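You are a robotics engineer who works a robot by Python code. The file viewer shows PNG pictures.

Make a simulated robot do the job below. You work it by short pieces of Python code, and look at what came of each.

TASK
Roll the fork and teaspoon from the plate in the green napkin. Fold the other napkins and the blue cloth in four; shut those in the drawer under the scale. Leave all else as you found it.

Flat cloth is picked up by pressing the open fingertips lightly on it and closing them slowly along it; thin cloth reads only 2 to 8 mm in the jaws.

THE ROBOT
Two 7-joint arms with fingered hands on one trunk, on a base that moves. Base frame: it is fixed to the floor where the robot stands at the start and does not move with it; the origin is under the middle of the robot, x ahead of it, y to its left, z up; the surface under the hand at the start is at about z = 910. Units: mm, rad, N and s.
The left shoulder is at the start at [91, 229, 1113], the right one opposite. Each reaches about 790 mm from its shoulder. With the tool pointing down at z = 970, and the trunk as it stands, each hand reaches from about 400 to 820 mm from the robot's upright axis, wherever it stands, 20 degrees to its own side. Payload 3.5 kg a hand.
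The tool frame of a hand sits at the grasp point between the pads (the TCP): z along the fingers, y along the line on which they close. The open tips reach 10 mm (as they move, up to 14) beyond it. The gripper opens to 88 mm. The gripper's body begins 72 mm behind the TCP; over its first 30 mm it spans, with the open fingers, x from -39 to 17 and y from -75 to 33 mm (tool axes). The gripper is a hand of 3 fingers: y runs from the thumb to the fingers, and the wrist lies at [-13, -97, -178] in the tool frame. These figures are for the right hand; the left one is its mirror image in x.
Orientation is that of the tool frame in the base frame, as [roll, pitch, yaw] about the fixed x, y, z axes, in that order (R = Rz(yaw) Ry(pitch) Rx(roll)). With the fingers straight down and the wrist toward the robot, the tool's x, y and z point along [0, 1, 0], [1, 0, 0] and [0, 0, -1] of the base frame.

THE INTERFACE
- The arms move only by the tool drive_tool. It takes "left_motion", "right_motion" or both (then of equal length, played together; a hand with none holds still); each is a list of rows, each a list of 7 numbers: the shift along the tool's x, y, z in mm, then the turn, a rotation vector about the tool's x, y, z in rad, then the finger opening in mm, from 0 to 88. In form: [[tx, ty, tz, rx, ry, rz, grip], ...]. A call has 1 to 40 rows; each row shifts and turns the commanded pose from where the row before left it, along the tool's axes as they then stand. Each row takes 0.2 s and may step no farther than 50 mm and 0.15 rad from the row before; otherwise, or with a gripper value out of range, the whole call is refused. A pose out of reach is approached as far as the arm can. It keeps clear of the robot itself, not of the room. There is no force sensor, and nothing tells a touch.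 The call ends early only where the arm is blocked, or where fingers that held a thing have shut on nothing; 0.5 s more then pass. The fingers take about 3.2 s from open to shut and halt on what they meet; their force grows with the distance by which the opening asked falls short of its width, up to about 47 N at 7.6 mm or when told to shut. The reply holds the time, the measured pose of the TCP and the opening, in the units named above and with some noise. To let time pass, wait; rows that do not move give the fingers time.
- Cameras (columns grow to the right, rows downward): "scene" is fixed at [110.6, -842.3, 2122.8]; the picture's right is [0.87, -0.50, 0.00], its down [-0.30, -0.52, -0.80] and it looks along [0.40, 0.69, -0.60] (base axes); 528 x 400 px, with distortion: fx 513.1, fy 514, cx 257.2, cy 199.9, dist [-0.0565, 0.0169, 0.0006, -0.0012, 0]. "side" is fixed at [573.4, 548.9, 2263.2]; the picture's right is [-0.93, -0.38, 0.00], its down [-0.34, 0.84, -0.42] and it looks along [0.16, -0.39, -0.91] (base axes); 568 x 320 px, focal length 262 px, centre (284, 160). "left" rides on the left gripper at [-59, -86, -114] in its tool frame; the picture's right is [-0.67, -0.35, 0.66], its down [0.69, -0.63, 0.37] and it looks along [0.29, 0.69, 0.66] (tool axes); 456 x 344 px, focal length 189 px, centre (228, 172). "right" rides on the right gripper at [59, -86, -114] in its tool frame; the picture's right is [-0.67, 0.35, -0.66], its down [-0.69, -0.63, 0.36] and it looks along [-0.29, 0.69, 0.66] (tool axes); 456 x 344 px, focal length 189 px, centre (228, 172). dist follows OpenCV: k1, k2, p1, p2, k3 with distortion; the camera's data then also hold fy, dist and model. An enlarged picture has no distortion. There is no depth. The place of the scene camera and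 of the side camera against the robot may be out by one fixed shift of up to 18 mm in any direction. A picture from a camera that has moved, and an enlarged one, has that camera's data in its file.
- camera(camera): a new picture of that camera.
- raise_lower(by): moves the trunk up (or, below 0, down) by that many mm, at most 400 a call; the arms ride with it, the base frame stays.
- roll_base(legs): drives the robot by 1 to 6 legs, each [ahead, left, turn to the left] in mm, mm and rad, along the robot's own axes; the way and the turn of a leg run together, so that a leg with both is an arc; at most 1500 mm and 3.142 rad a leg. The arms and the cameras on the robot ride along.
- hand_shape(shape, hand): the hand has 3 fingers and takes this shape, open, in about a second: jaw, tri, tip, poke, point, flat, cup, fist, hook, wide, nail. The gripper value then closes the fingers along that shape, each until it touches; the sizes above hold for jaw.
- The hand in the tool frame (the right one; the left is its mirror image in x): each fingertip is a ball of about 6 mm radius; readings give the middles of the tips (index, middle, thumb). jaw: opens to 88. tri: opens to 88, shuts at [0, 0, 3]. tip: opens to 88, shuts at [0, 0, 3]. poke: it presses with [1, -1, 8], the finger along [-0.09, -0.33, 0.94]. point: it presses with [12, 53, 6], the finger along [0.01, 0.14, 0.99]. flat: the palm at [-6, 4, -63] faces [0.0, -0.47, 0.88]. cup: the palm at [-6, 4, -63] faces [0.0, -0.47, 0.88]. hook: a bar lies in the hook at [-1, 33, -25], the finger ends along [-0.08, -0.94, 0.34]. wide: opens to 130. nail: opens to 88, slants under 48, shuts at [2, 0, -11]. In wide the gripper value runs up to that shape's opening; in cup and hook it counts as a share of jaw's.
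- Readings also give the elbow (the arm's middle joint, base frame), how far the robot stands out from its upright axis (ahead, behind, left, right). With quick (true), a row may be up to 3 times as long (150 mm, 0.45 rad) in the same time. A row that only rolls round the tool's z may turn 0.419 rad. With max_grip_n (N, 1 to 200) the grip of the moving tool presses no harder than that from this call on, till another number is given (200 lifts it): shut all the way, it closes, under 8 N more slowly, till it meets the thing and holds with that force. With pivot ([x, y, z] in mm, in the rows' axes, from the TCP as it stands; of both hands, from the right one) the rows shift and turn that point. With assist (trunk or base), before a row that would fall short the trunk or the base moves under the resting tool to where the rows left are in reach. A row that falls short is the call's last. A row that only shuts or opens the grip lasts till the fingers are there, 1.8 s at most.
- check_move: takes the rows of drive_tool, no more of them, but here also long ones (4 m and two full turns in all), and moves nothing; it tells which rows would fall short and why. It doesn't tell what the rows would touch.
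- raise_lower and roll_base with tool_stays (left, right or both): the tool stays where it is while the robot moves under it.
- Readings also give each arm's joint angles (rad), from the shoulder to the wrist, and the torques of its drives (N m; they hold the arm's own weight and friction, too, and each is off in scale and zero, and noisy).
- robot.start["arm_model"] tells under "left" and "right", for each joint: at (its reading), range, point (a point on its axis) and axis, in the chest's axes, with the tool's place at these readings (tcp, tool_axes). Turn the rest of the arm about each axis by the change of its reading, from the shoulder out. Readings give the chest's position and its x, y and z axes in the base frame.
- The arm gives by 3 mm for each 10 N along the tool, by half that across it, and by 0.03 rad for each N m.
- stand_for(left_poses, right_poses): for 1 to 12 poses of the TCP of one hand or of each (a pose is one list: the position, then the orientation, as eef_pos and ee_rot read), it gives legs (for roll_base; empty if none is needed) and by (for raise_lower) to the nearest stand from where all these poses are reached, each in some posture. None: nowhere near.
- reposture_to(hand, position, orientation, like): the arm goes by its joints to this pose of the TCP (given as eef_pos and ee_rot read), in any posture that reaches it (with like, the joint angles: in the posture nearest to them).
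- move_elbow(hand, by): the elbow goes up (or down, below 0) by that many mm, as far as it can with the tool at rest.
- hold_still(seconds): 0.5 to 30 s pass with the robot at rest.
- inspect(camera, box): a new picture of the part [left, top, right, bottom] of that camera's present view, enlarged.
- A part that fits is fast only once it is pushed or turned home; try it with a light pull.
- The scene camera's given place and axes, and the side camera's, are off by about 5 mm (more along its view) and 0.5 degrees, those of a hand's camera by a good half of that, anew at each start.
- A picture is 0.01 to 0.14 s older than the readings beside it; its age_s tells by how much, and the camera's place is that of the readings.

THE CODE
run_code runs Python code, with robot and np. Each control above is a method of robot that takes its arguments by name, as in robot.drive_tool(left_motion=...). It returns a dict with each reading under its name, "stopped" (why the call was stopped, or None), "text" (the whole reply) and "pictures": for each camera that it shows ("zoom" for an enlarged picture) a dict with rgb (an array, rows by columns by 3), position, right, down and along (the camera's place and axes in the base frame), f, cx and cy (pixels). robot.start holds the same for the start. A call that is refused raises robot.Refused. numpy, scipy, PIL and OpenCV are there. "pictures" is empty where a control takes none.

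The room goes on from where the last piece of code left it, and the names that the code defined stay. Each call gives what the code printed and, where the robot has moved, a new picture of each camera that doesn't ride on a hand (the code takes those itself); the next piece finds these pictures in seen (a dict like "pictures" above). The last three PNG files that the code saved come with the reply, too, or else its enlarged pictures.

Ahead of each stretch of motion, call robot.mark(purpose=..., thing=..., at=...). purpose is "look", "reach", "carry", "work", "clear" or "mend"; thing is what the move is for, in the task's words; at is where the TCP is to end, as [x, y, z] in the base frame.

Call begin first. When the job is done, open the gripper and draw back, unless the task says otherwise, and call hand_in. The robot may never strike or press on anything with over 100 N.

Request:
begin()

```text
The code runs in /workdir/runs/start0.
time_s: 0.0
left_eef_pos: [176.9, 475.2, 1111.6]
left_ee_rot: [-3.14, 0.004, 1.569]
left_grip_width: 87.6
left_shape: jaw
left_fingertips: [[-4.5, 49.3, 1.8], [9.2, 50.8, 2.6], [-0.3, -49.7, 1.1]]
left_joint angles: [2.601, 0.67, 1.236, 2.217, 0.295, 2.271, -0.112]
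left_joint torques: [5.31, -2.89, -3.97, -2.96, 0.18, 0.41, 0.0]
left_elbow: [277.0, 288.0, 1345.0]
right_eef_pos: [486.6, 16.1, 1071.3]
right_ee_rot: [3.14, -0.003, 1.571]
right_grip_width: 87.6
right_shape: jaw
right_fingertips: [[5.1, 49.1, 2.3], [-8.5, 50.3, 3.6], [0.3, -49.8, 0.6]]
right_joint angles: [2.66, 0.726, -1.934, 1.85, -1.77, 1.251, -1.897]
right_joint torques: [10.74, 3.56, 3.77, -3.87, -0.3, -0.11, 0.02]
right_elbow: [285.0, -251.0, 1344.0]
trunk travel left (down, up): [-169.0, 286.0]
robot x, y, heading: [0.8, 1.7, -0.001]
stands out: [550.0, 230.0, 540.0, 320.0]
chest position: [37.9, 1.2, 1087.8]
chest axes: [[0.9762, -0.0002, -0.217], [0.0, 1.0, -0.0011], [0.217, 0.001, 0.9762]]
at 0 s; pictures: scene, side
```

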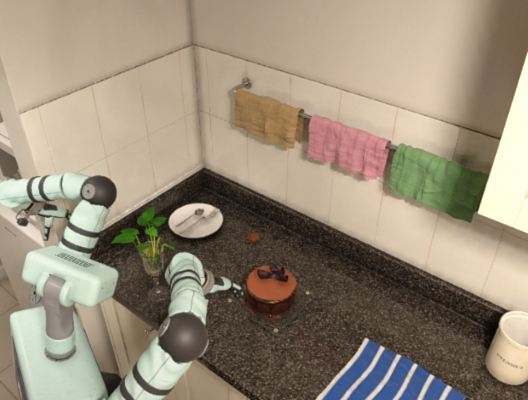

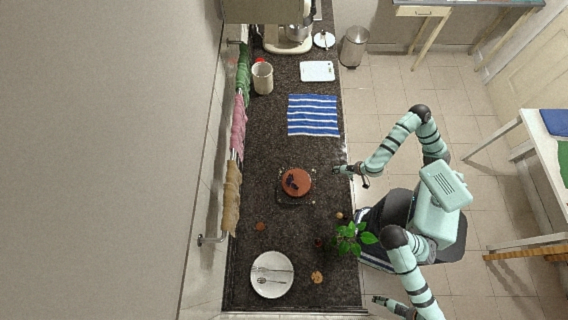

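```python
import json
from PIL import Image
print(robot.start.keys())
for k,v in robot.start.items():
    if k not in ('pictures','text'): print(k, v)
for c,p in robot.start['pictures'].items():
    print(c, {k:(v if k!='rgb' else v.shape) for k,v in p.items()})
def save(p,name,s=1):
    im=Image.fromarray(p['rgb'] if isinstance(p,dict) else p)
    if s!=1: im=im.resize((int(im.width*s),int(im.height*s)),Image.LANCZOS)
    im.save(name)
save(robot.start['pictures']['scene'],'scene.png',2.5)
save(robot.start['pictures']['side'],'side.png',2.5)
```

```text
dict_keys(['stopped', 'text', 'time_s', 'left_eef_pos', 'left_ee_rot', 'left_grip_width', 'left_shape', 'left_fingertips', 'left_joint angles', 'left_joint torques', 'left_elbow', 'right_eef_pos', 'right_ee_rot', 'right_grip_width', 'right_shape', 'right_fingertips', 'right_joint angles', 'right_joint torques', 'right_elbow', 'trunk travel left (down, up)', 'robot x, y, heading', 'stands out', 'chest position', 'chest axes', 'pictures', 'arm_model'])
stopped None
time_s 0.0
left_eef_pos [176.9, 475.2, 1111.6]
left_ee_rot [-3.14, 0.004, 1.569]
left_grip_width 87.6
left_shape jaw
left_fingertips [[-4.5, 49.3, 1.8], [9.2, 50.8, 2.6], [-0.3, -49.7, 1.1]]
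left_joint angles [2.601, 0.67, 1.236, 2.217, 0.295, 2.271, -0.112]
left_joint torques [5.31, -2.89, -3.97, -2.96, 0.18, 0.41, 0.0]
left_elbow [277.0, 288.0, 1345.0]
right_eef_pos [486.6, 16.1, 1071.3]
right_ee_rot [3.14, -0.003, 1.571]
right_grip_width 87.6
right_shape jaw
right_fingertips [[5.1, 49.1, 2.3], [-8.5, 50.3, 3.6], [0.3, -49.8, 0.6]]
right_joint angles [2.66, 0.726, -1.934, 1.85, -1.77, 1.251, -1.897]
right_joint torques [10.74, 3.56, 3.77, -3.87, -0.3, -0.11, 0.02]
right_elbow [285.0, -251.0, 1344.0]
trunk travel left (down, up) [-169.0, 286.0]
robot x, y, heading [0.8, 1.7, -0.001]
stands out [550.0, 230.0, 540.0, 320.0]
chest position [37.9, 1.2, 1087.8]
chest axes [[0.9762, -0.0002, -0.217], [0.0, 1.0, -0.0011], [0.217, 0.001, 0.9762]]
arm_model {'left': {'at': [2.60037, 0.6709, 1.23552, 2.21639, 0.29531, 2.27015, -0.111], 'range': [[-1.15192, 2.96706], [-0.40143, 2.56563], [-2.56563, 2.56563], [0.03491, 2.51327], [-2.86234, 2.86234], [-2.86234, 2.86234], [-3.00197, 3.00197]], 'point': [[36.5, 171.8, 0.9], [46.7, 228.3, 36.3], [89.8, 238.2, 115.0], [177.2, 286.6, 302.9], [120.4, 362.4, 287.8], [-6.7, 485.8, 207.8], [35.2, 485.7, 172.1]], 'axis': [[0.0011, -0.955, -0.2965], [-0.8585, -0.153, 0.4895], [-0.4775, -0.1094, -0.8718], [-0.7492, -0.4676, 0.4691], [0.6539, -0.6348, 0.4117], [-0.3202, -0.8599, 0.3976], [-0.7619, 0.0015, 0.6477]], 'slides': [False, False, False, False, False, False, False], 'tcp': [126.7, 472.8, 55.4], 'tool_axes': [[0.0015, 1.0, -0.0006], [0.9758, -0.0013, 0.2187], [0.2187, -0.0009, -0.9758]]}, 'right': {'at': [2.66041, 0.72553, -1.93348, 1.85057, -1.76889, 1.25175, -1.89682], 'range': [[-1.15192, 2.96706], [-0.40143, 2.56563], [-2.56563, 2.56563], [0.03491, 2.51327], [-2.86234, 2.86234], [-2.86234, 2.86234], [-3.00197, 3.00197]],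 'point': [[36.6, -174.2, 0.5], [45.7, -230.5, 36.4], [83.6, -244.6, 117.2], [186.1, -252.6, 303.4], [234.5, -170.0, 298.0], [304.1, 0.3, 235.2], [346.1, 0.5, 199.7]], 'axis': [[-0.0007, -0.9556, 0.2945], [0.8878, -0.1361, -0.4397], [0.419, -0.1566, 0.8944], [-0.7624, 0.4743, 0.4402], [0.3583, 0.8759, -0.3232], [-0.1483, 0.282, -0.9479], [0.7633, 0.0035, -0.6461]], 'slides': [False, False, False, False, False, False, False], 'tcp': [437.9, 13.8, 83.2], 'tool_axes': [[-0.0004, 1.0, 0.0049], [0.9753, -0.0007, 0.2208], [0.2208, 0.0049, -0.9753]]}}
scene {'position': array([ 110.6, -842.3, 2122.8]), 'right': array([ 0.8652, -0.5014,  0.    ]), 'down': array([-0.2992, -0.5164, -0.8024]), 'along': array([ 0.4023,  0.6943, -0.5968]), 'f': 513.1, 'cx': 257.2, 'cy': 199.9, 'fy': 514.0, 'dist': array([-0.0565,  0.0169,  0.0006, -0.0012,  0.    ]), 'model': 'radial', 'age_s': 0.051, 'rgb': (400, 528, 3)}
right {'position': array([ 401. ,   73.9, 1185.7]), 'right': array([ 0.3458, -0.6729,  0.6539]), 'down': array([-0.6306, -0.6827, -0.3691]), 'along': array([ 0.6948, -0.2847, -0.6605]), 'f': 188.7, 'cx': 228.0, 'cy': 172.0, 'age_s': 0.052, 'rgb': (344, 456, 3)}
left {'position': array([  90.9,  417.2, 1225.4]), 'right': array([-0.351 , -0.6706, -0.6535]), 'down': array([-0.6276,  0.6865, -0.3672]), 'along': array([ 0.6948,  0.2813, -0.6618]), 'f': 188.7, 'cx': 228.0, 'cy': 172.0, 'age_s': 0.048, 'rgb': (344, 456, 3)}
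side {'position': array([ 573.4,  548.9, 2263.2]), 'right': array([-0.9263, -0.3768,  0.    ]), 'down': array([-0.3414,  0.8394, -0.423 ]), 'along': array([ 0.1594, -0.3918, -0.9061]), 'f': 261.6, 'cx': 284.0, 'cy': 160.0, 'age_s': 0.028, 'rgb': (320, 568, 3)}
at 0 s; pictures: scene.png, side.png
```

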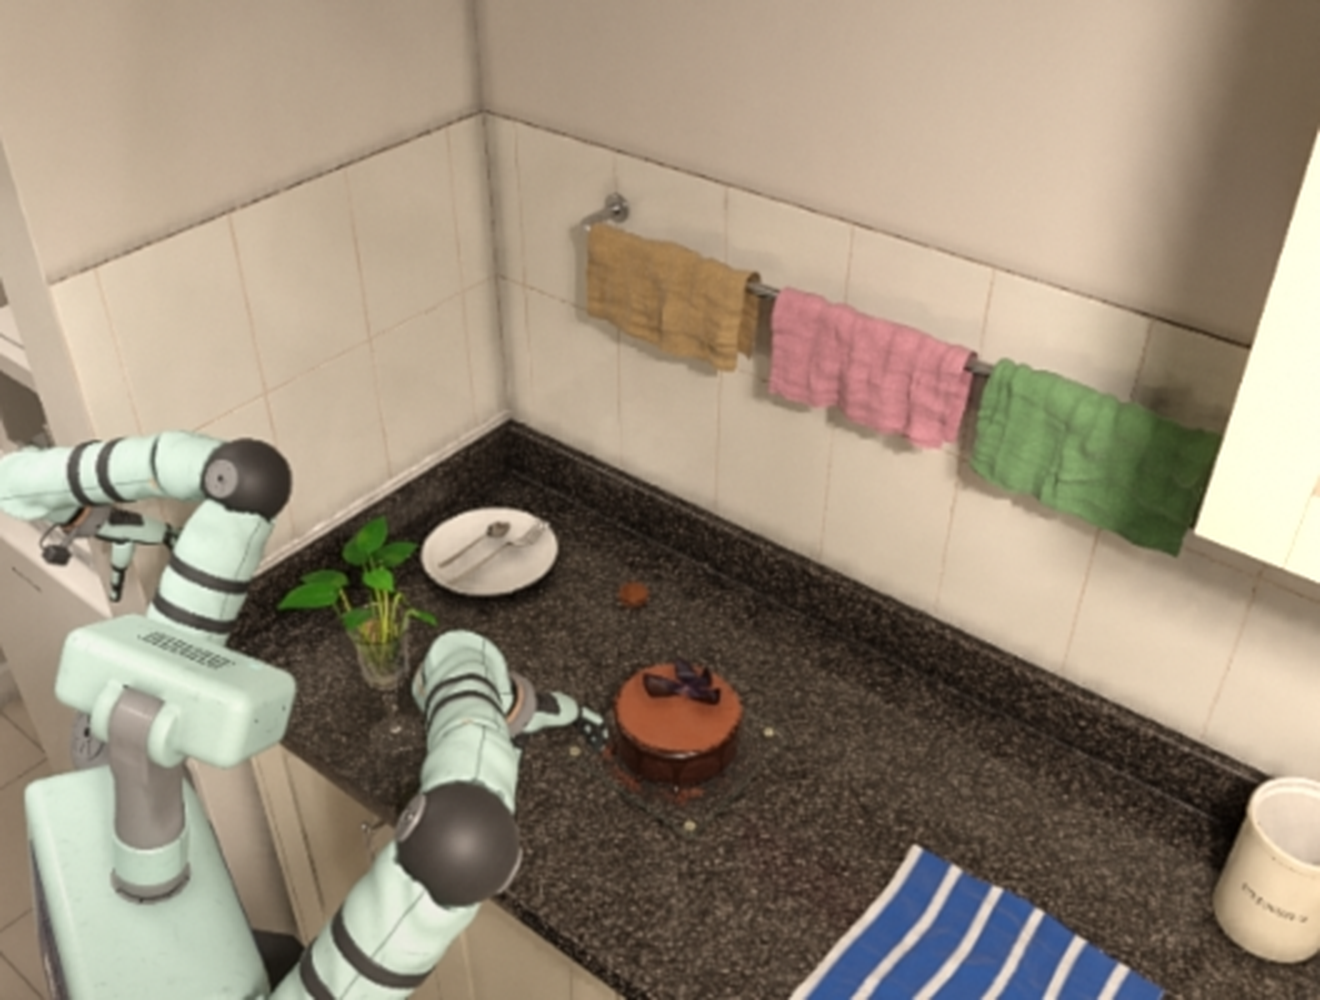

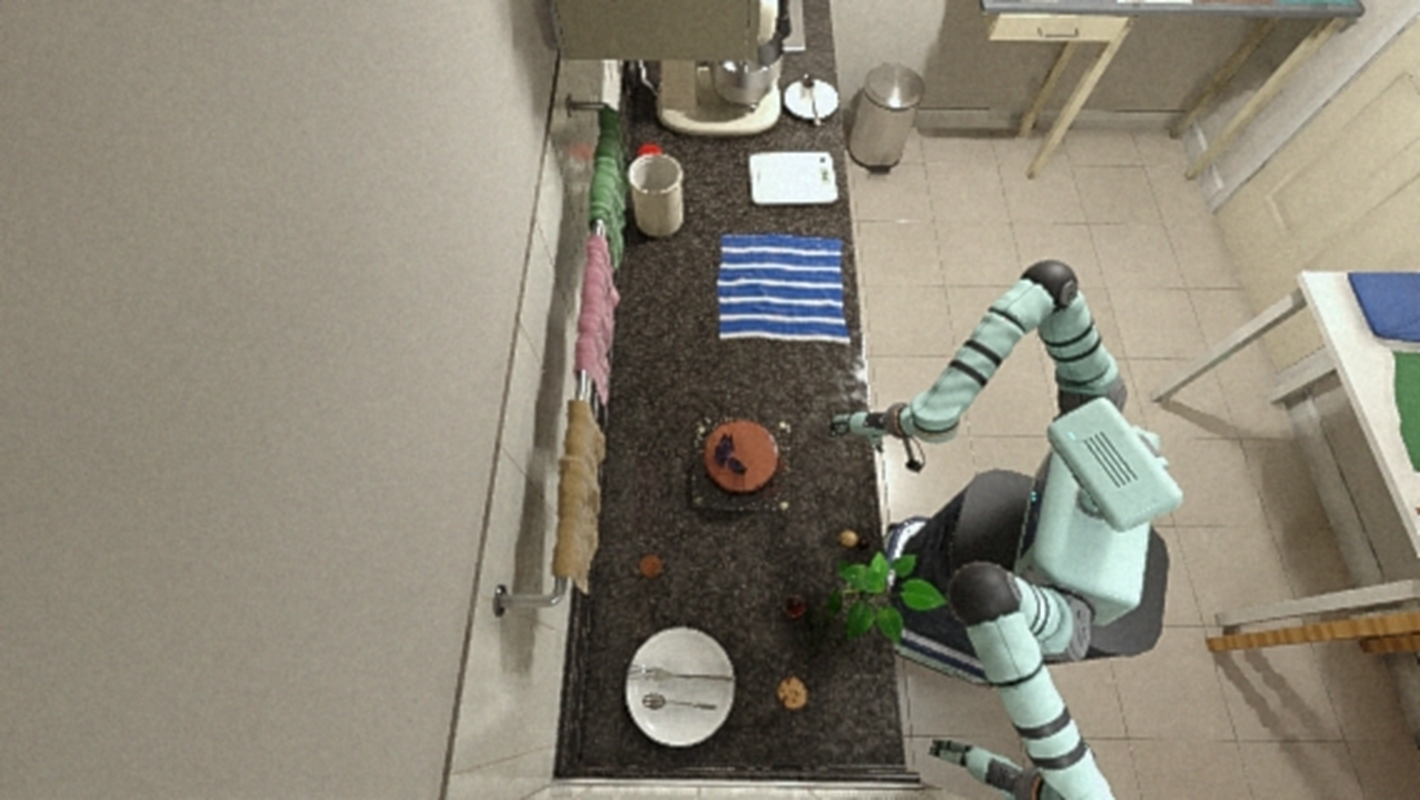

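```python
import cv2
from scipy.spatial.transform import Rotation as Rot
def ray(p,u,v):
    if 'dist' in p and p.get('dist') is not None and np.any(p['dist']):
        K=np.array([[p['f'],0,p['cx']],[0,p.get('fy',p['f']),p['cy']],[0,0,1.]])
        x,y=cv2.undistortPoints(np.array([[[u,v]]],float),K,np.array(p['dist'],float))[0,0]
    else:
        x=(u-p['cx'])/p['f']; y=(v-p['cy'])/p.get('fy',p['f'])
    d=np.array(p['along'])+x*np.array(p['right'])+y*np.array(p['down'])
    return np.array(p['position'],float), d/np.linalg.norm(d)
def onz(p,u,v,z):
    o,d=ray(p,u,v); return o+d*(z-o[2])/d[2]
def proj(p,X):
    X=np.atleast_2d(np.array(X,float))-p['position']
    c=np.stack([X@p['right'],X@p['down'],X@p['along']],1)
    x=c[:,0]/c[:,2]; y=c[:,1]/c[:,2]
    if 'dist' in p and p.get('dist') is not None and np.any(p['dist']):
        k1,k2,p1,p2,k3=p['dist']; r2=x*x+y*y; s=1+k1*r2+k2*r2**2+k3*r2**3
        x,y=x*s+2*p1*x*y+p2*(r2+2*x*x), y*s+p1*(r2+2*y*y)+2*p2*x*y
    return np.stack([p['cx']+p['f']*x,p['cy']+p.get('fy',p['f'])*y],1)
def tri(*obs):
    A=np.zeros((3,3));b=np.zeros(3);rs=[]
    for p,u,v in obs:
        o,d=ray(p,u,v); M=np.eye(3)-np.outer(d,d); A+=M; b+=M@o; rs.append((o,M))
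    X=np.linalg.solve(A,b)
    return X,[round(float(np.linalg.norm(M@(X-o))),1) for o,M in rs]
def zoom(c,box,name=None,s=1):
    r=robot.inspect(camera=c,box=list(box)); p=r['pictures']['zoom']
    if name: save(p,name,s)
    return p
S0=robot.start['pictures']
z1=zoom('scene',[150,180,250,260],'z1.png',2)
z2=zoom('side',[225,230,325,310],'z2.png',2)
z3=zoom('side',[240,20,360,150],'z3.png',2)
print({k:(v if k!='rgb' else v.shape) for k,v in z1.items()})
print({k:(v if k!='rgb' else v.shape) for k,v in z3.items()})
```

```text
{'position': array([ 110.6, -842.3, 2122.8]), 'right': array([ 0.8652, -0.5014,  0.    ]), 'down': array([-0.2992, -0.5164, -0.8024]), 'along': array([ 0.4023,  0.6943, -0.5968]), 'f': 2557.2, 'cx': 549.6, 'cy': 99.3, 'age_s': 0.051, 'rgb': (399, 528, 3)}
{'position': array([ 573.4,  548.9, 2263.2]), 'right': array([-0.9263, -0.3768,  0.    ]), 'down': array([-0.3414,  0.8394, -0.423 ]), 'along': array([ 0.1594, -0.3918, -0.9061]), 'f': 644.0, 'cx': 244.6, 'cy': 344.6, 'age_s': 0.028, 'rgb': (320, 568, 3)}
at 0 s; pictures: z1.png, z2.png, z3.png
```

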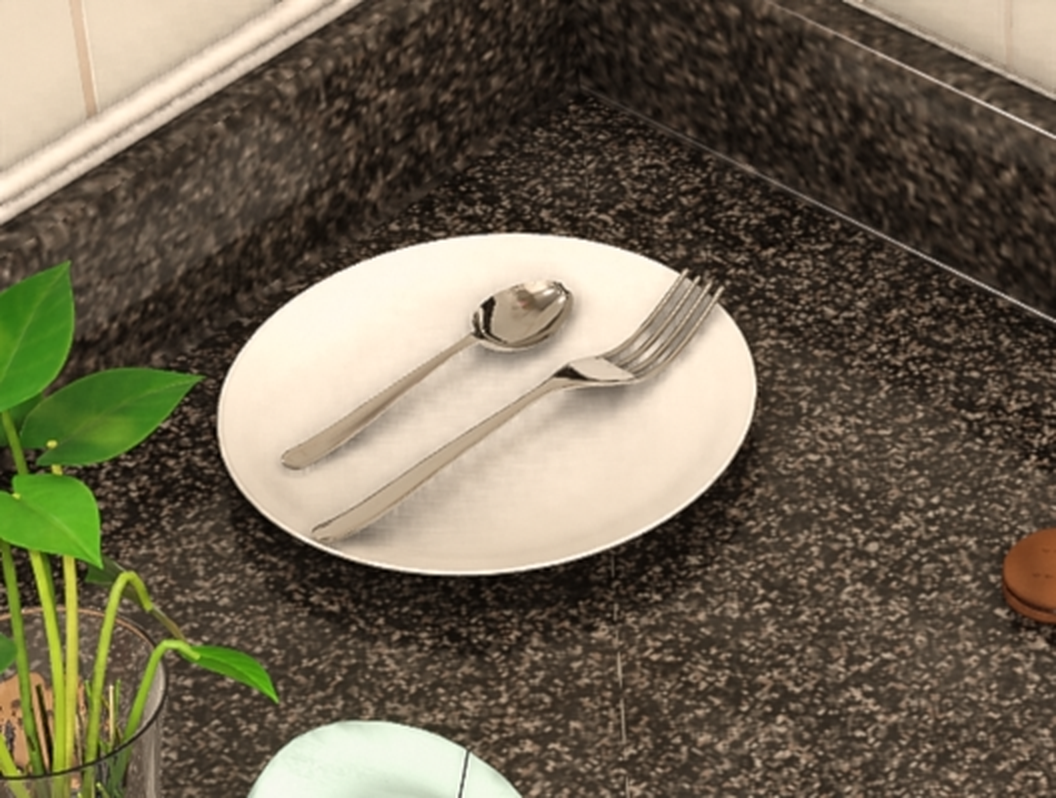

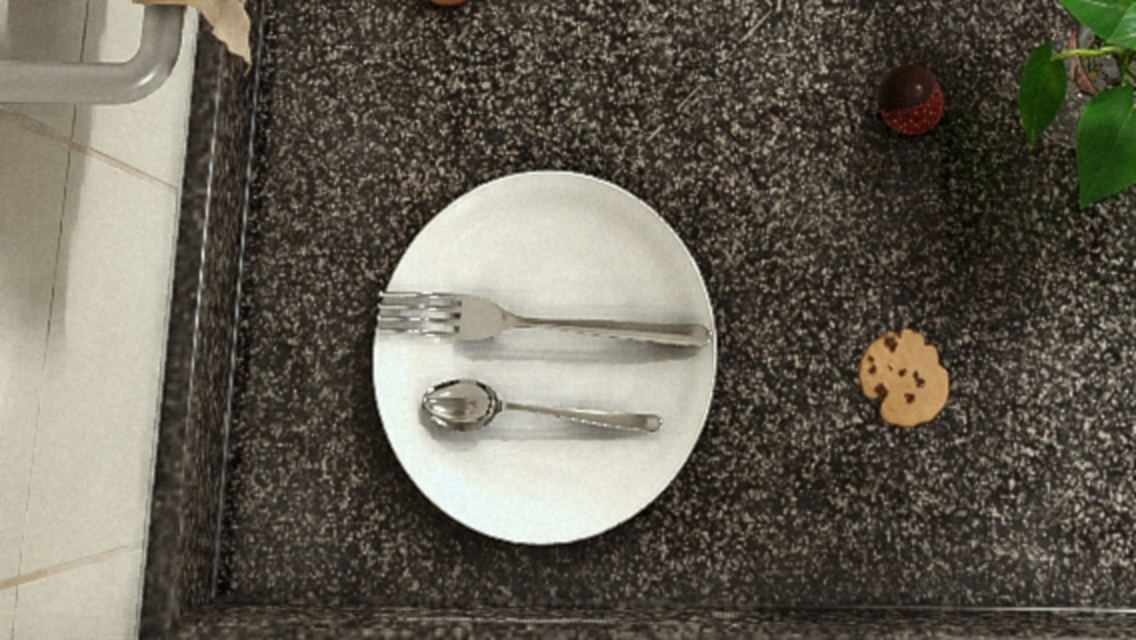

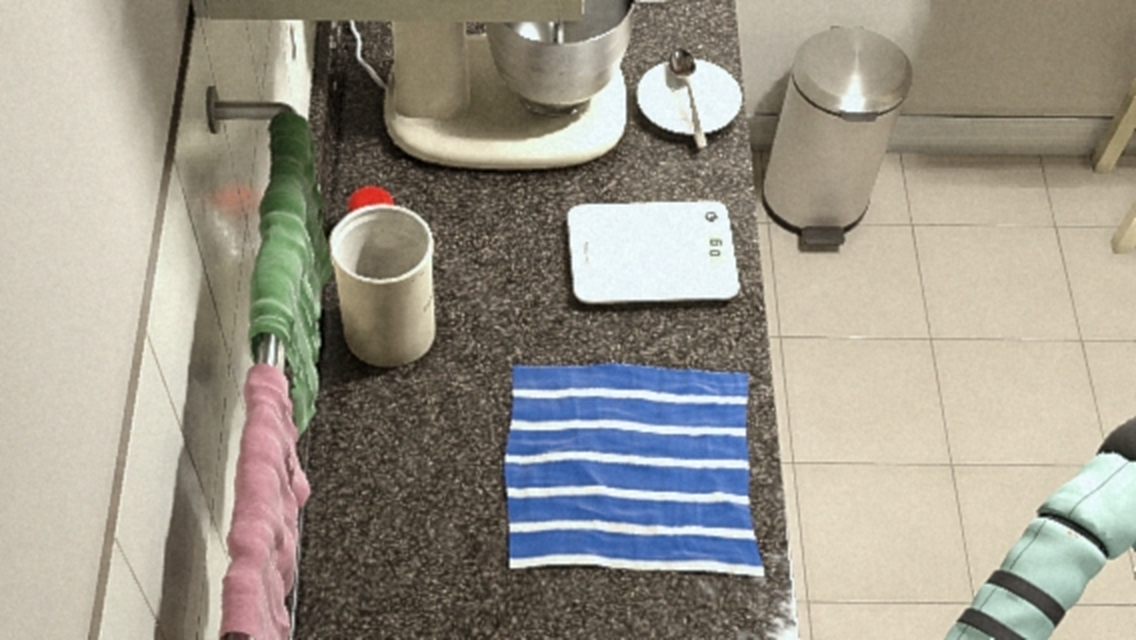

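```python
z4=zoom('side',[480,90,568,270],'z4.png',2)
z5=zoom('side',[380,0,568,90],'z5.png',2)
a=robot.camera(camera='left')['pictures']['left']; b=robot.camera(camera='right')['pictures']['right']
save(np.hstack([a['rgb'],b['rgb']]),'h.png',1.7)
```

```text
at 0 s; pictures: z4.png, z5.png, h.png
```

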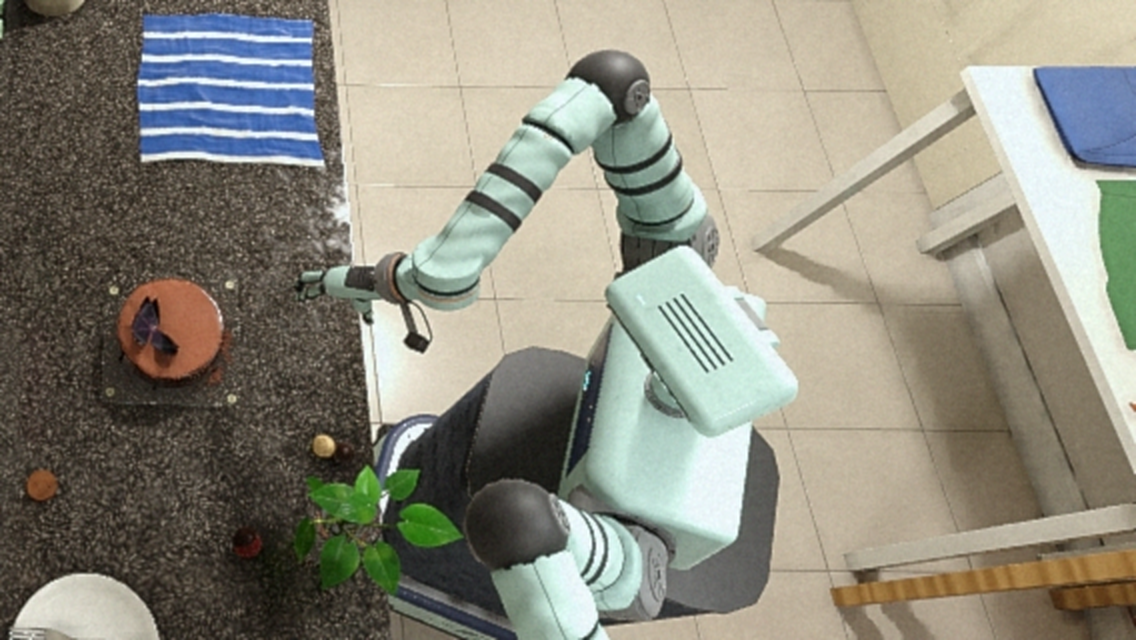

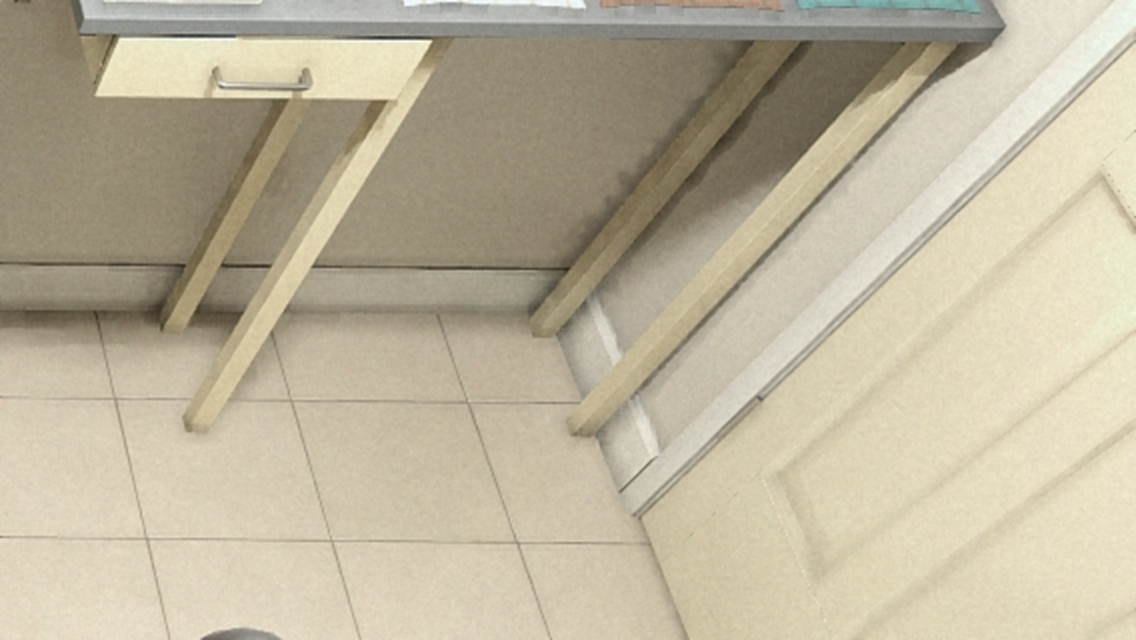

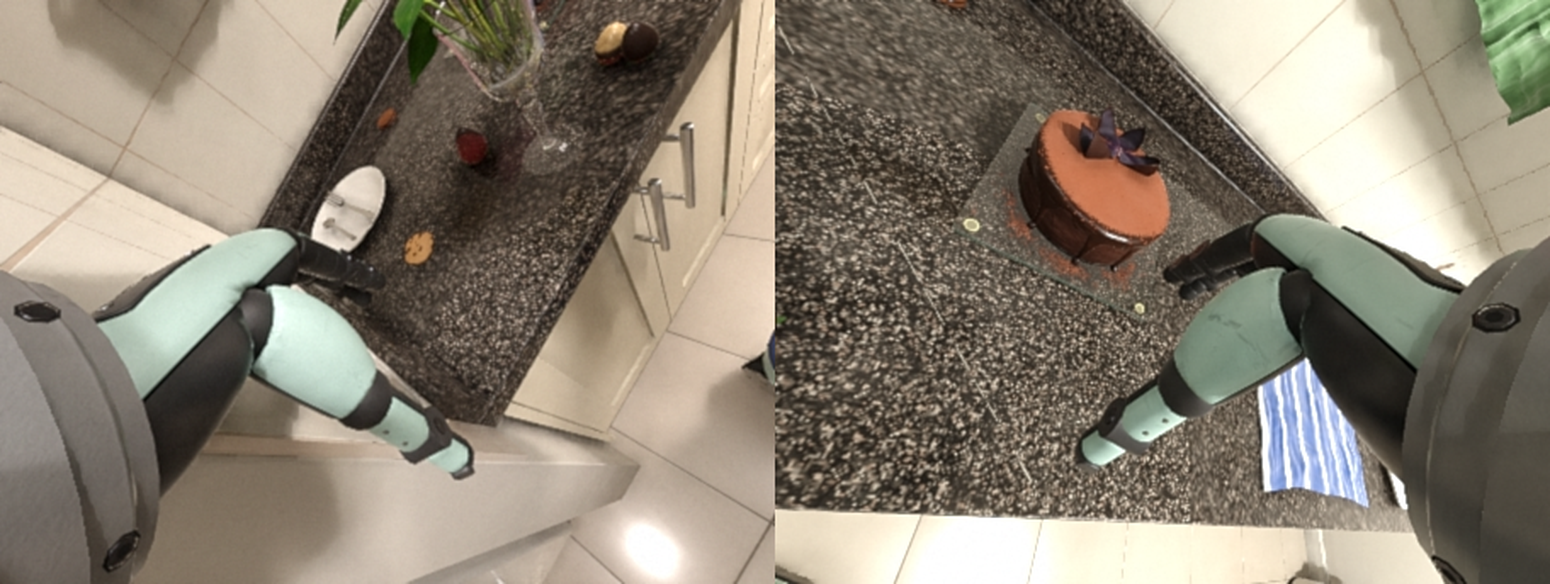

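```python
z4=zoom('side',[510,100,568,160],'z4.png',2)
z5=zoom('side',[520,135,568,210],'z5.png',2)
z6=zoom('side',[390,0,550,25],'z6.png',2)
```

```text
at 0 s; pictures: z4.png, z5.png, z6.png
```

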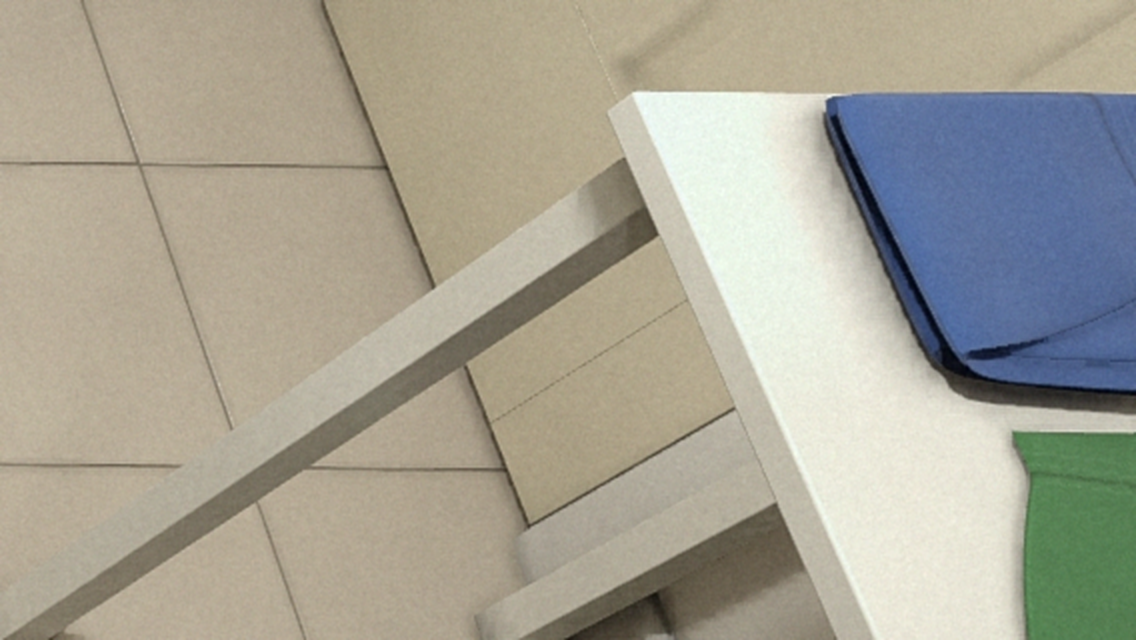

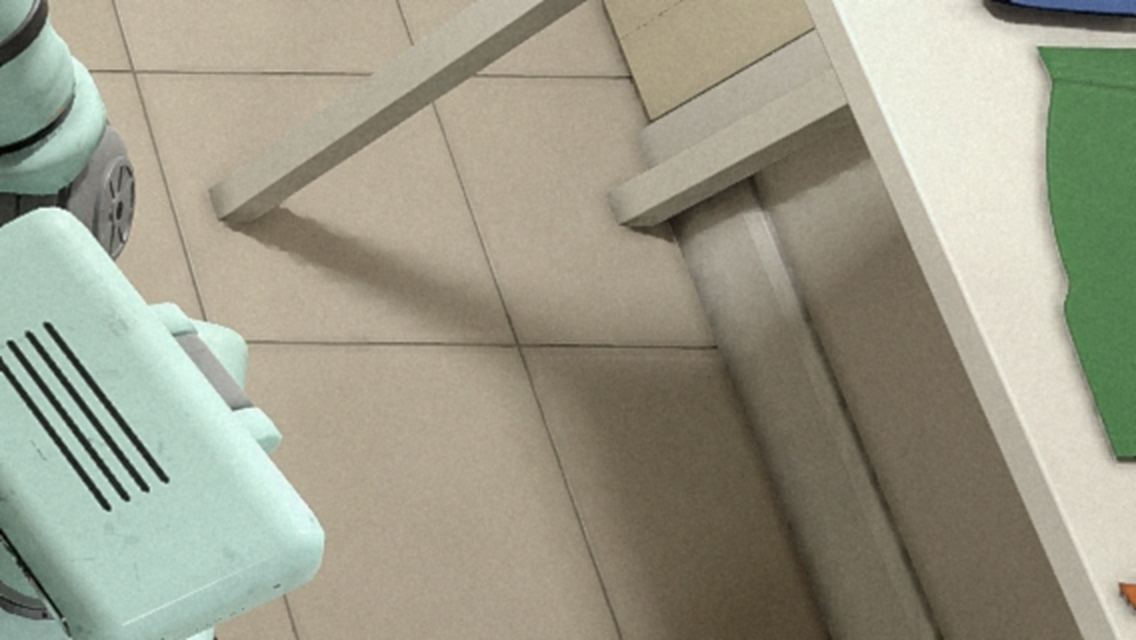

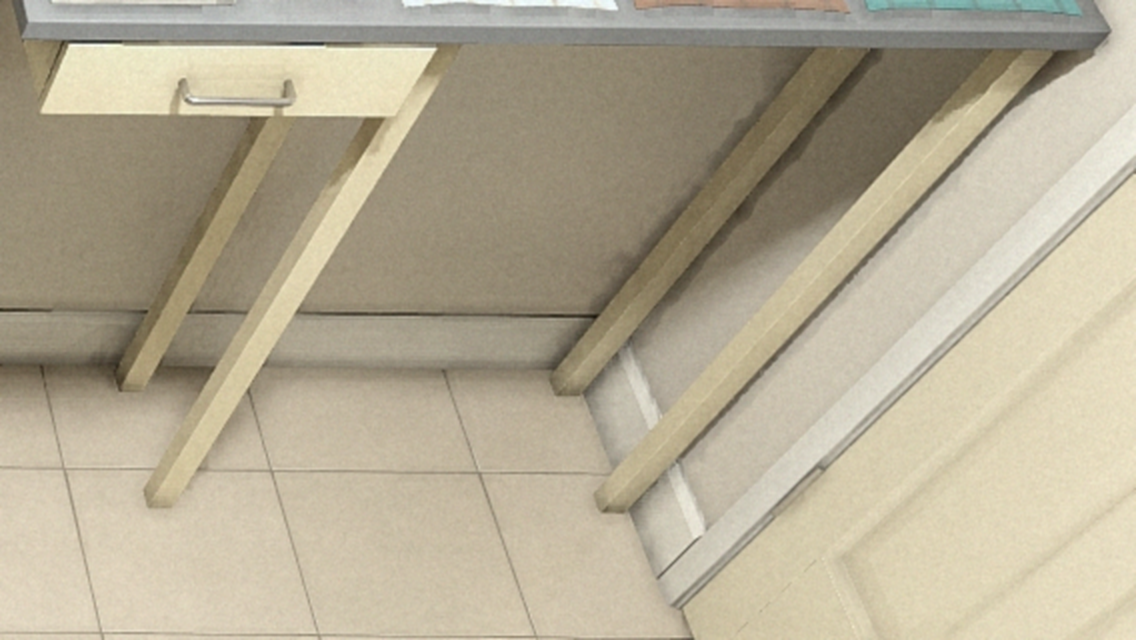

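```python
r1=zoom('scene',[220,70,320,160],'r1.png',2)
r2=zoom('scene',[295,100,405,190],'r2.png',2)
r3=zoom('scene',[380,130,500,230],'r3.png',2)
```

```text
at 0 s; pictures: r1.png, r2.png, r3.png
```

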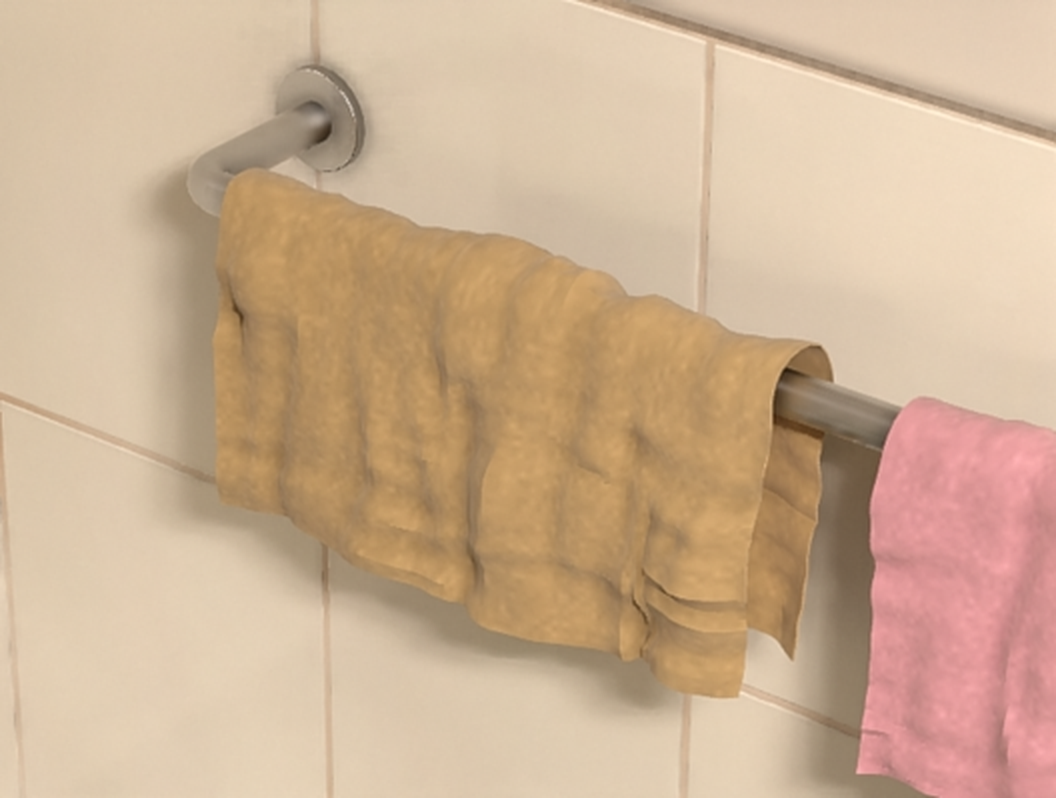

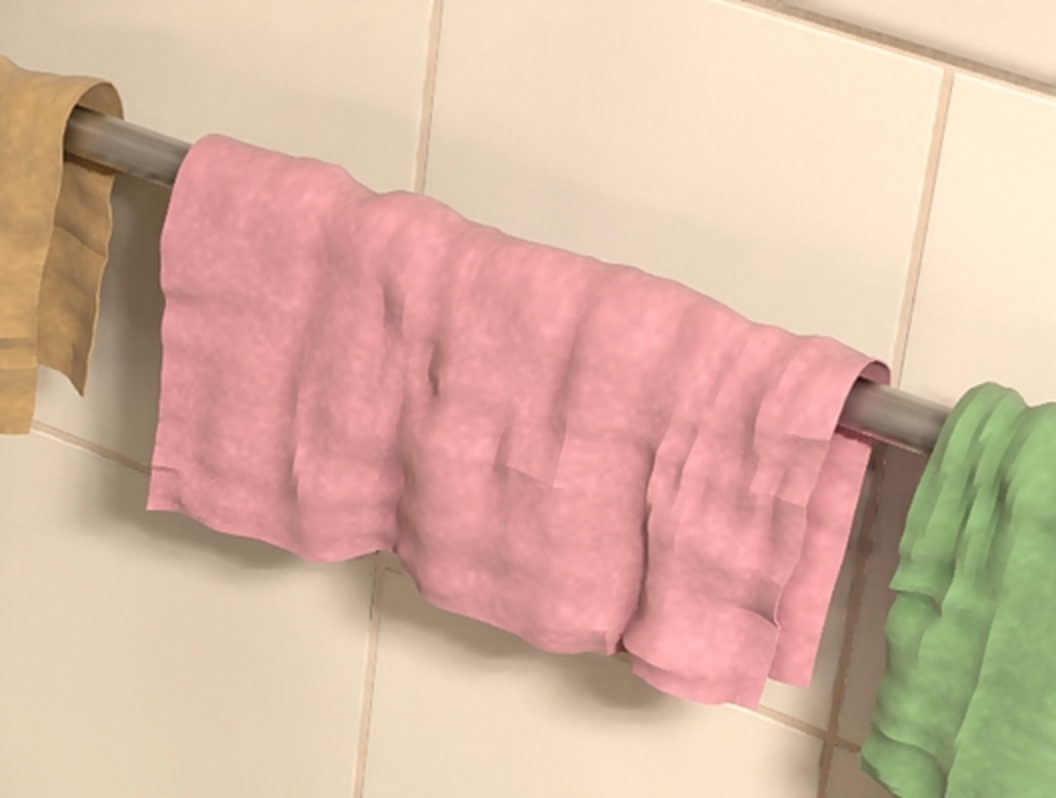

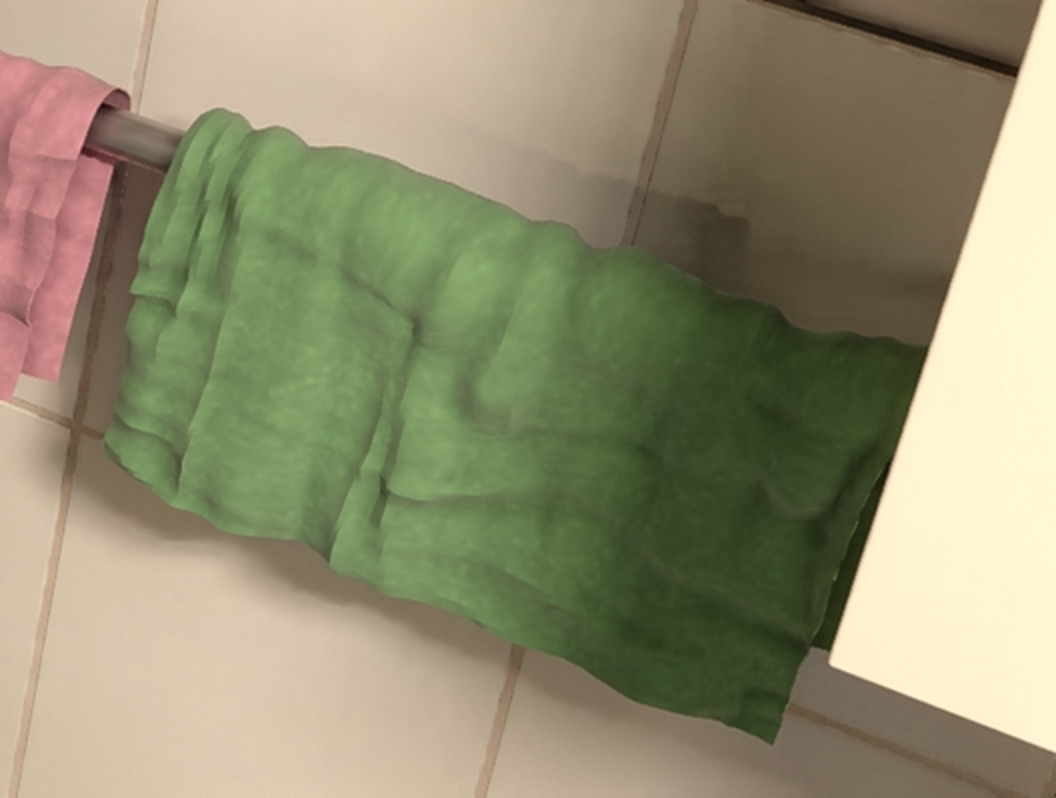

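```python
sc,sd=S0['scene'],S0['side']
np.set_printoptions(precision=1,suppress=True)
# counter front edge in side picture (2.5x coordinates)
for q in [(903,770),(885,530),(866,370),(848,160),(835,40)]:
    print('front',onz(sd,q[0]/2.5,q[1]/2.5,910))
print('corner', tri((z1,581/2,88/2),(z2,222/2,602/2)))
print('fork end', tri((z1,314/2,537/2),(z2,711/2,337/2)))
print('spoon end', tri((z1,283/2,462/2),(z2,662/2,423/2)))
print('spoon tip', tri((z1,566/2,285/2),(z2,422/2,403/2)))
print('fork tine', tri((z1,723/2,287/2),(z2,380/2,293/2)), tri((z1,685/2,270/2),(z2,377/2,330/2)))
print('cloth corner', tri((sc,917/2.5,845/2.5),(z3,510/2,568/2)))
for q in [(510,568),(763,575),(748,373),(513,366)]: print('cloth',onz(z3,q[0]/2,q[1]/2,912))
for q in [(575,303),(739,298),(729,202),(568,206)]: print('scale',onz(z3,q[0]/2,q[1]/2,925))
print('rail mount',tri((r1,318/2,120/2),(sd,502/2.5,600/2.5)))
```

```text
front [210.6 515.7 910. ]
front [359.8 103.7 910. ]
front [ 503.4 -245.   910. ]
front [ 734.2 -855.6  910. ]
front [  915.7 -1312.    910. ]
corner (array([763.9, 720.9, 926.8]), [9.6, 9.6])
fork end (array([556.7, 492.8, 947.4]), [5.8, 5.8])
spoon end (array([566.1, 545.2, 940.3]), [5.8, 5.8])
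spoon tip (array([698.3, 587.1, 941.7]), [6.6, 6.6])
fork tine (array([743.7, 543.3, 952.2]), [6.1, 6.1]) (array([737.1, 562. , 950.5]), [6.1, 6.1])
cloth corner (array([ 849.3, -187.1,  930.5]), [4.5, 4.5])
cloth [ 848.8 -194.9  912. ]
cloth [ 562.1 -301.   912. ]
cloth [ 669.6 -585.6  912. ]
cloth [ 958.4 -480.4  912. ]
scale [ 917.  -599.2  925. ]
scale [ 717.  -689.8  925. ]
scale [ 781.6 -849.2  925. ]
scale [ 986.6 -757.7  925. ]
rail mount (array([ 861.2,  534.6, 1428.4]), [5.9, 5.9])
at 0 s; pictures: none, as the robot has not moved
```

```python
from PIL import ImageDraw
A=0.368
def Rz(a): return np.array([[np.cos(a),-np.sin(a),0],[np.sin(a),np.cos(a),0],[0,0,1.]])
RC=Rz(A)
def W(c): return np.array(c,float)@RC.T   # counter->world
def C(w): return np.array(w,float)@RC     # world->counter
def ortho(p,z,U=(350,1020),V=(-1200,450),s=0.8,name=None,grid=100,marks=()):
    # picture: V decreasing to the right, U increasing upward
    vs=np.arange(V[1],V[0],-1/s); us=np.arange(U[1],U[0],-1/s)
    VV,UU=np.meshgrid(vs,us)
    P=W(np.stack([UU.ravel(),VV.ravel(),np.full(UU.size,z)],1))
    uv=proj(p,P).reshape(UU.shape+(2,)).astype(np.float32)
    front=((P-p['position'])@p['along']>10).reshape(UU.shape)
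    im=cv2.remap(p['rgb'],uv[...,0]-0.5,uv[...,1]-0.5,cv2.INTER_CUBIC); im[~front]=0
    I=Image.fromarray(im); d=ImageDraw.Draw(I,'RGBA')
    if grid:
        for v in range(int(np.ceil(V[0]/grid))*grid,int(V[1])+1,grid):
            x=(V[1]-v)*s; d.line([(x,0),(x,I.height)],fill=(255,255,0,70)); d.text((x+2,2),str(v),fill=(255,255,0,255))
        for u in range(int(np.ceil(U[0]/grid))*grid,int(U[1])+1,grid):
            y=(U[1]-u)*s; d.line([(0,y),(I.width,y)],fill=(255,255,0,70)); d.text((2,y+2),str(u),fill=(255,255,0,255))
    for m in marks:
        x=(V[1]-m[1])*s;y=(U[1]-m[0])*s; d.ellipse([x-3,y-3,x+3,y+3],outline=(255,0,0,255))
    if name: I.save(name)
    return I
zz=zoom('side',[200,0,380,320])
ortho(zz,910,name='o1.png',s=0.85)
ortho(sc,910,name='o2.png',s=0.85)
zb=zoom('side',[340,170,480,290],'zb.png',2)
```

```text
at 0 s; pictures: o1.png, o2.png, zb.png
```

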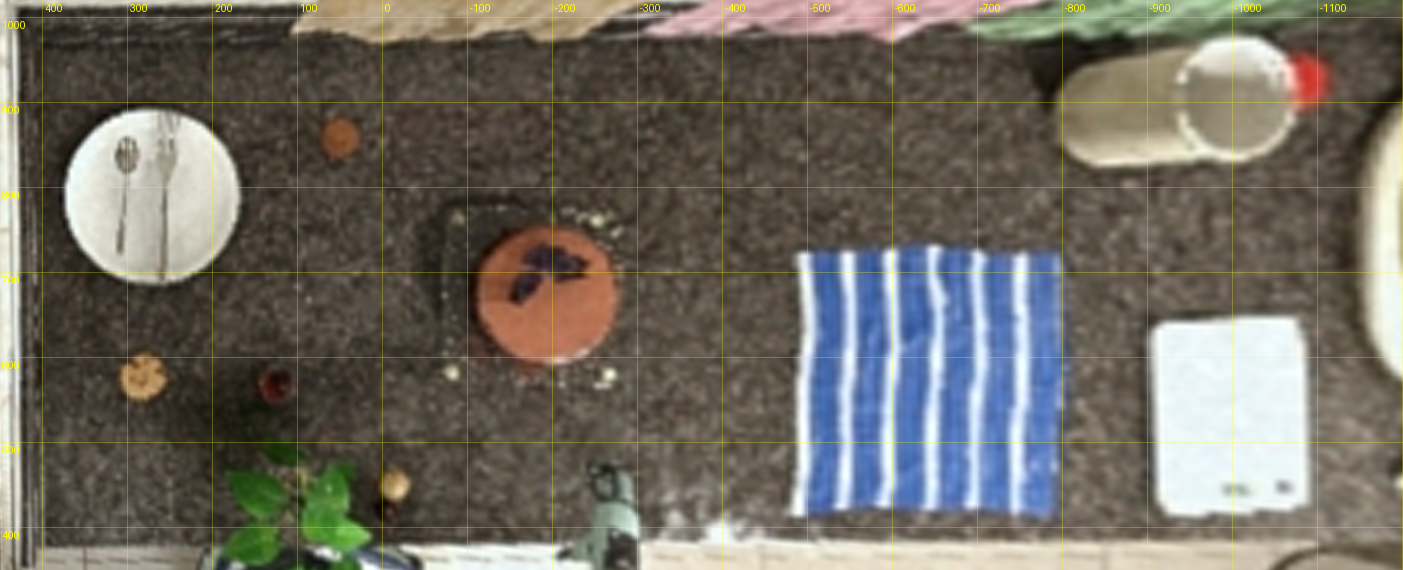

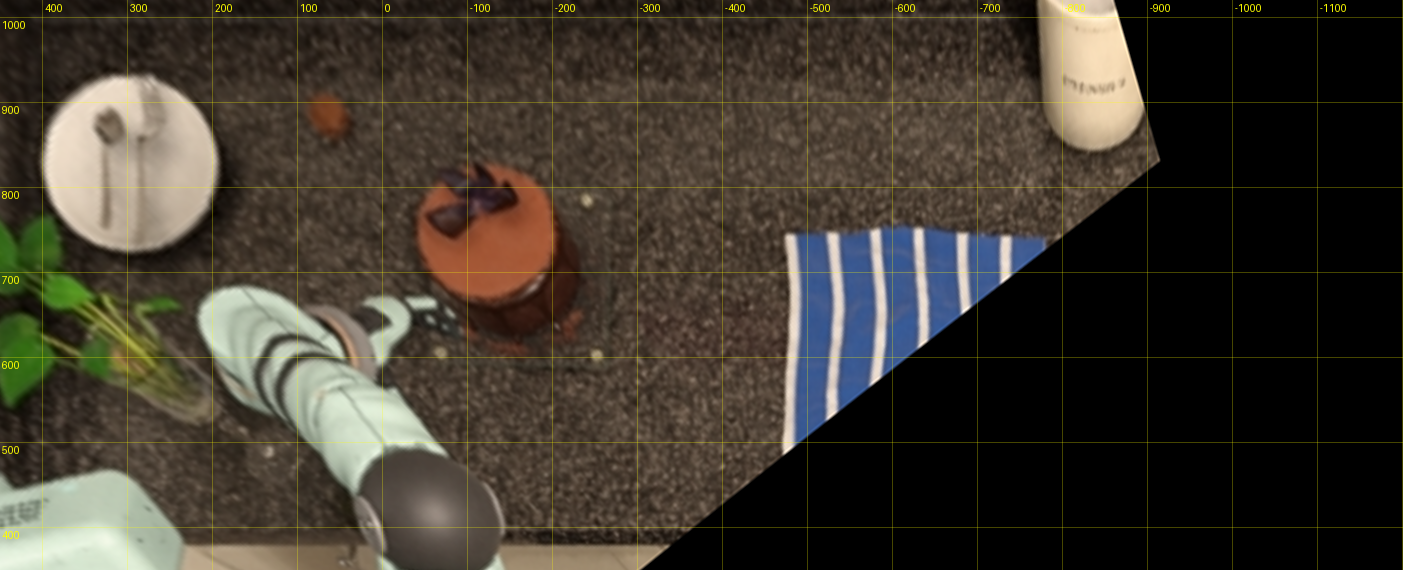

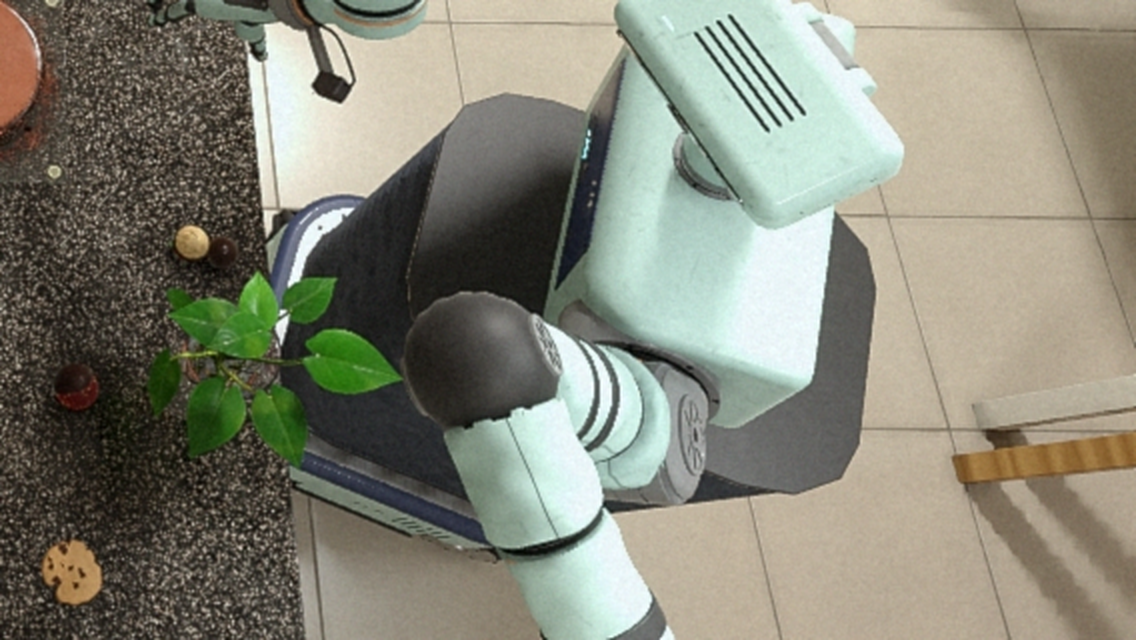

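```python
c1=zoom('scene',[205,250,325,340],'c1.png',2)
c2=zoom('side',[265,145,385,215],'c2.png',2)
c3=zoom('right',[90,40,290,200],'c3.png',2)
```

```text
at 0 s; pictures: c1.png, c2.png, c3.png
```

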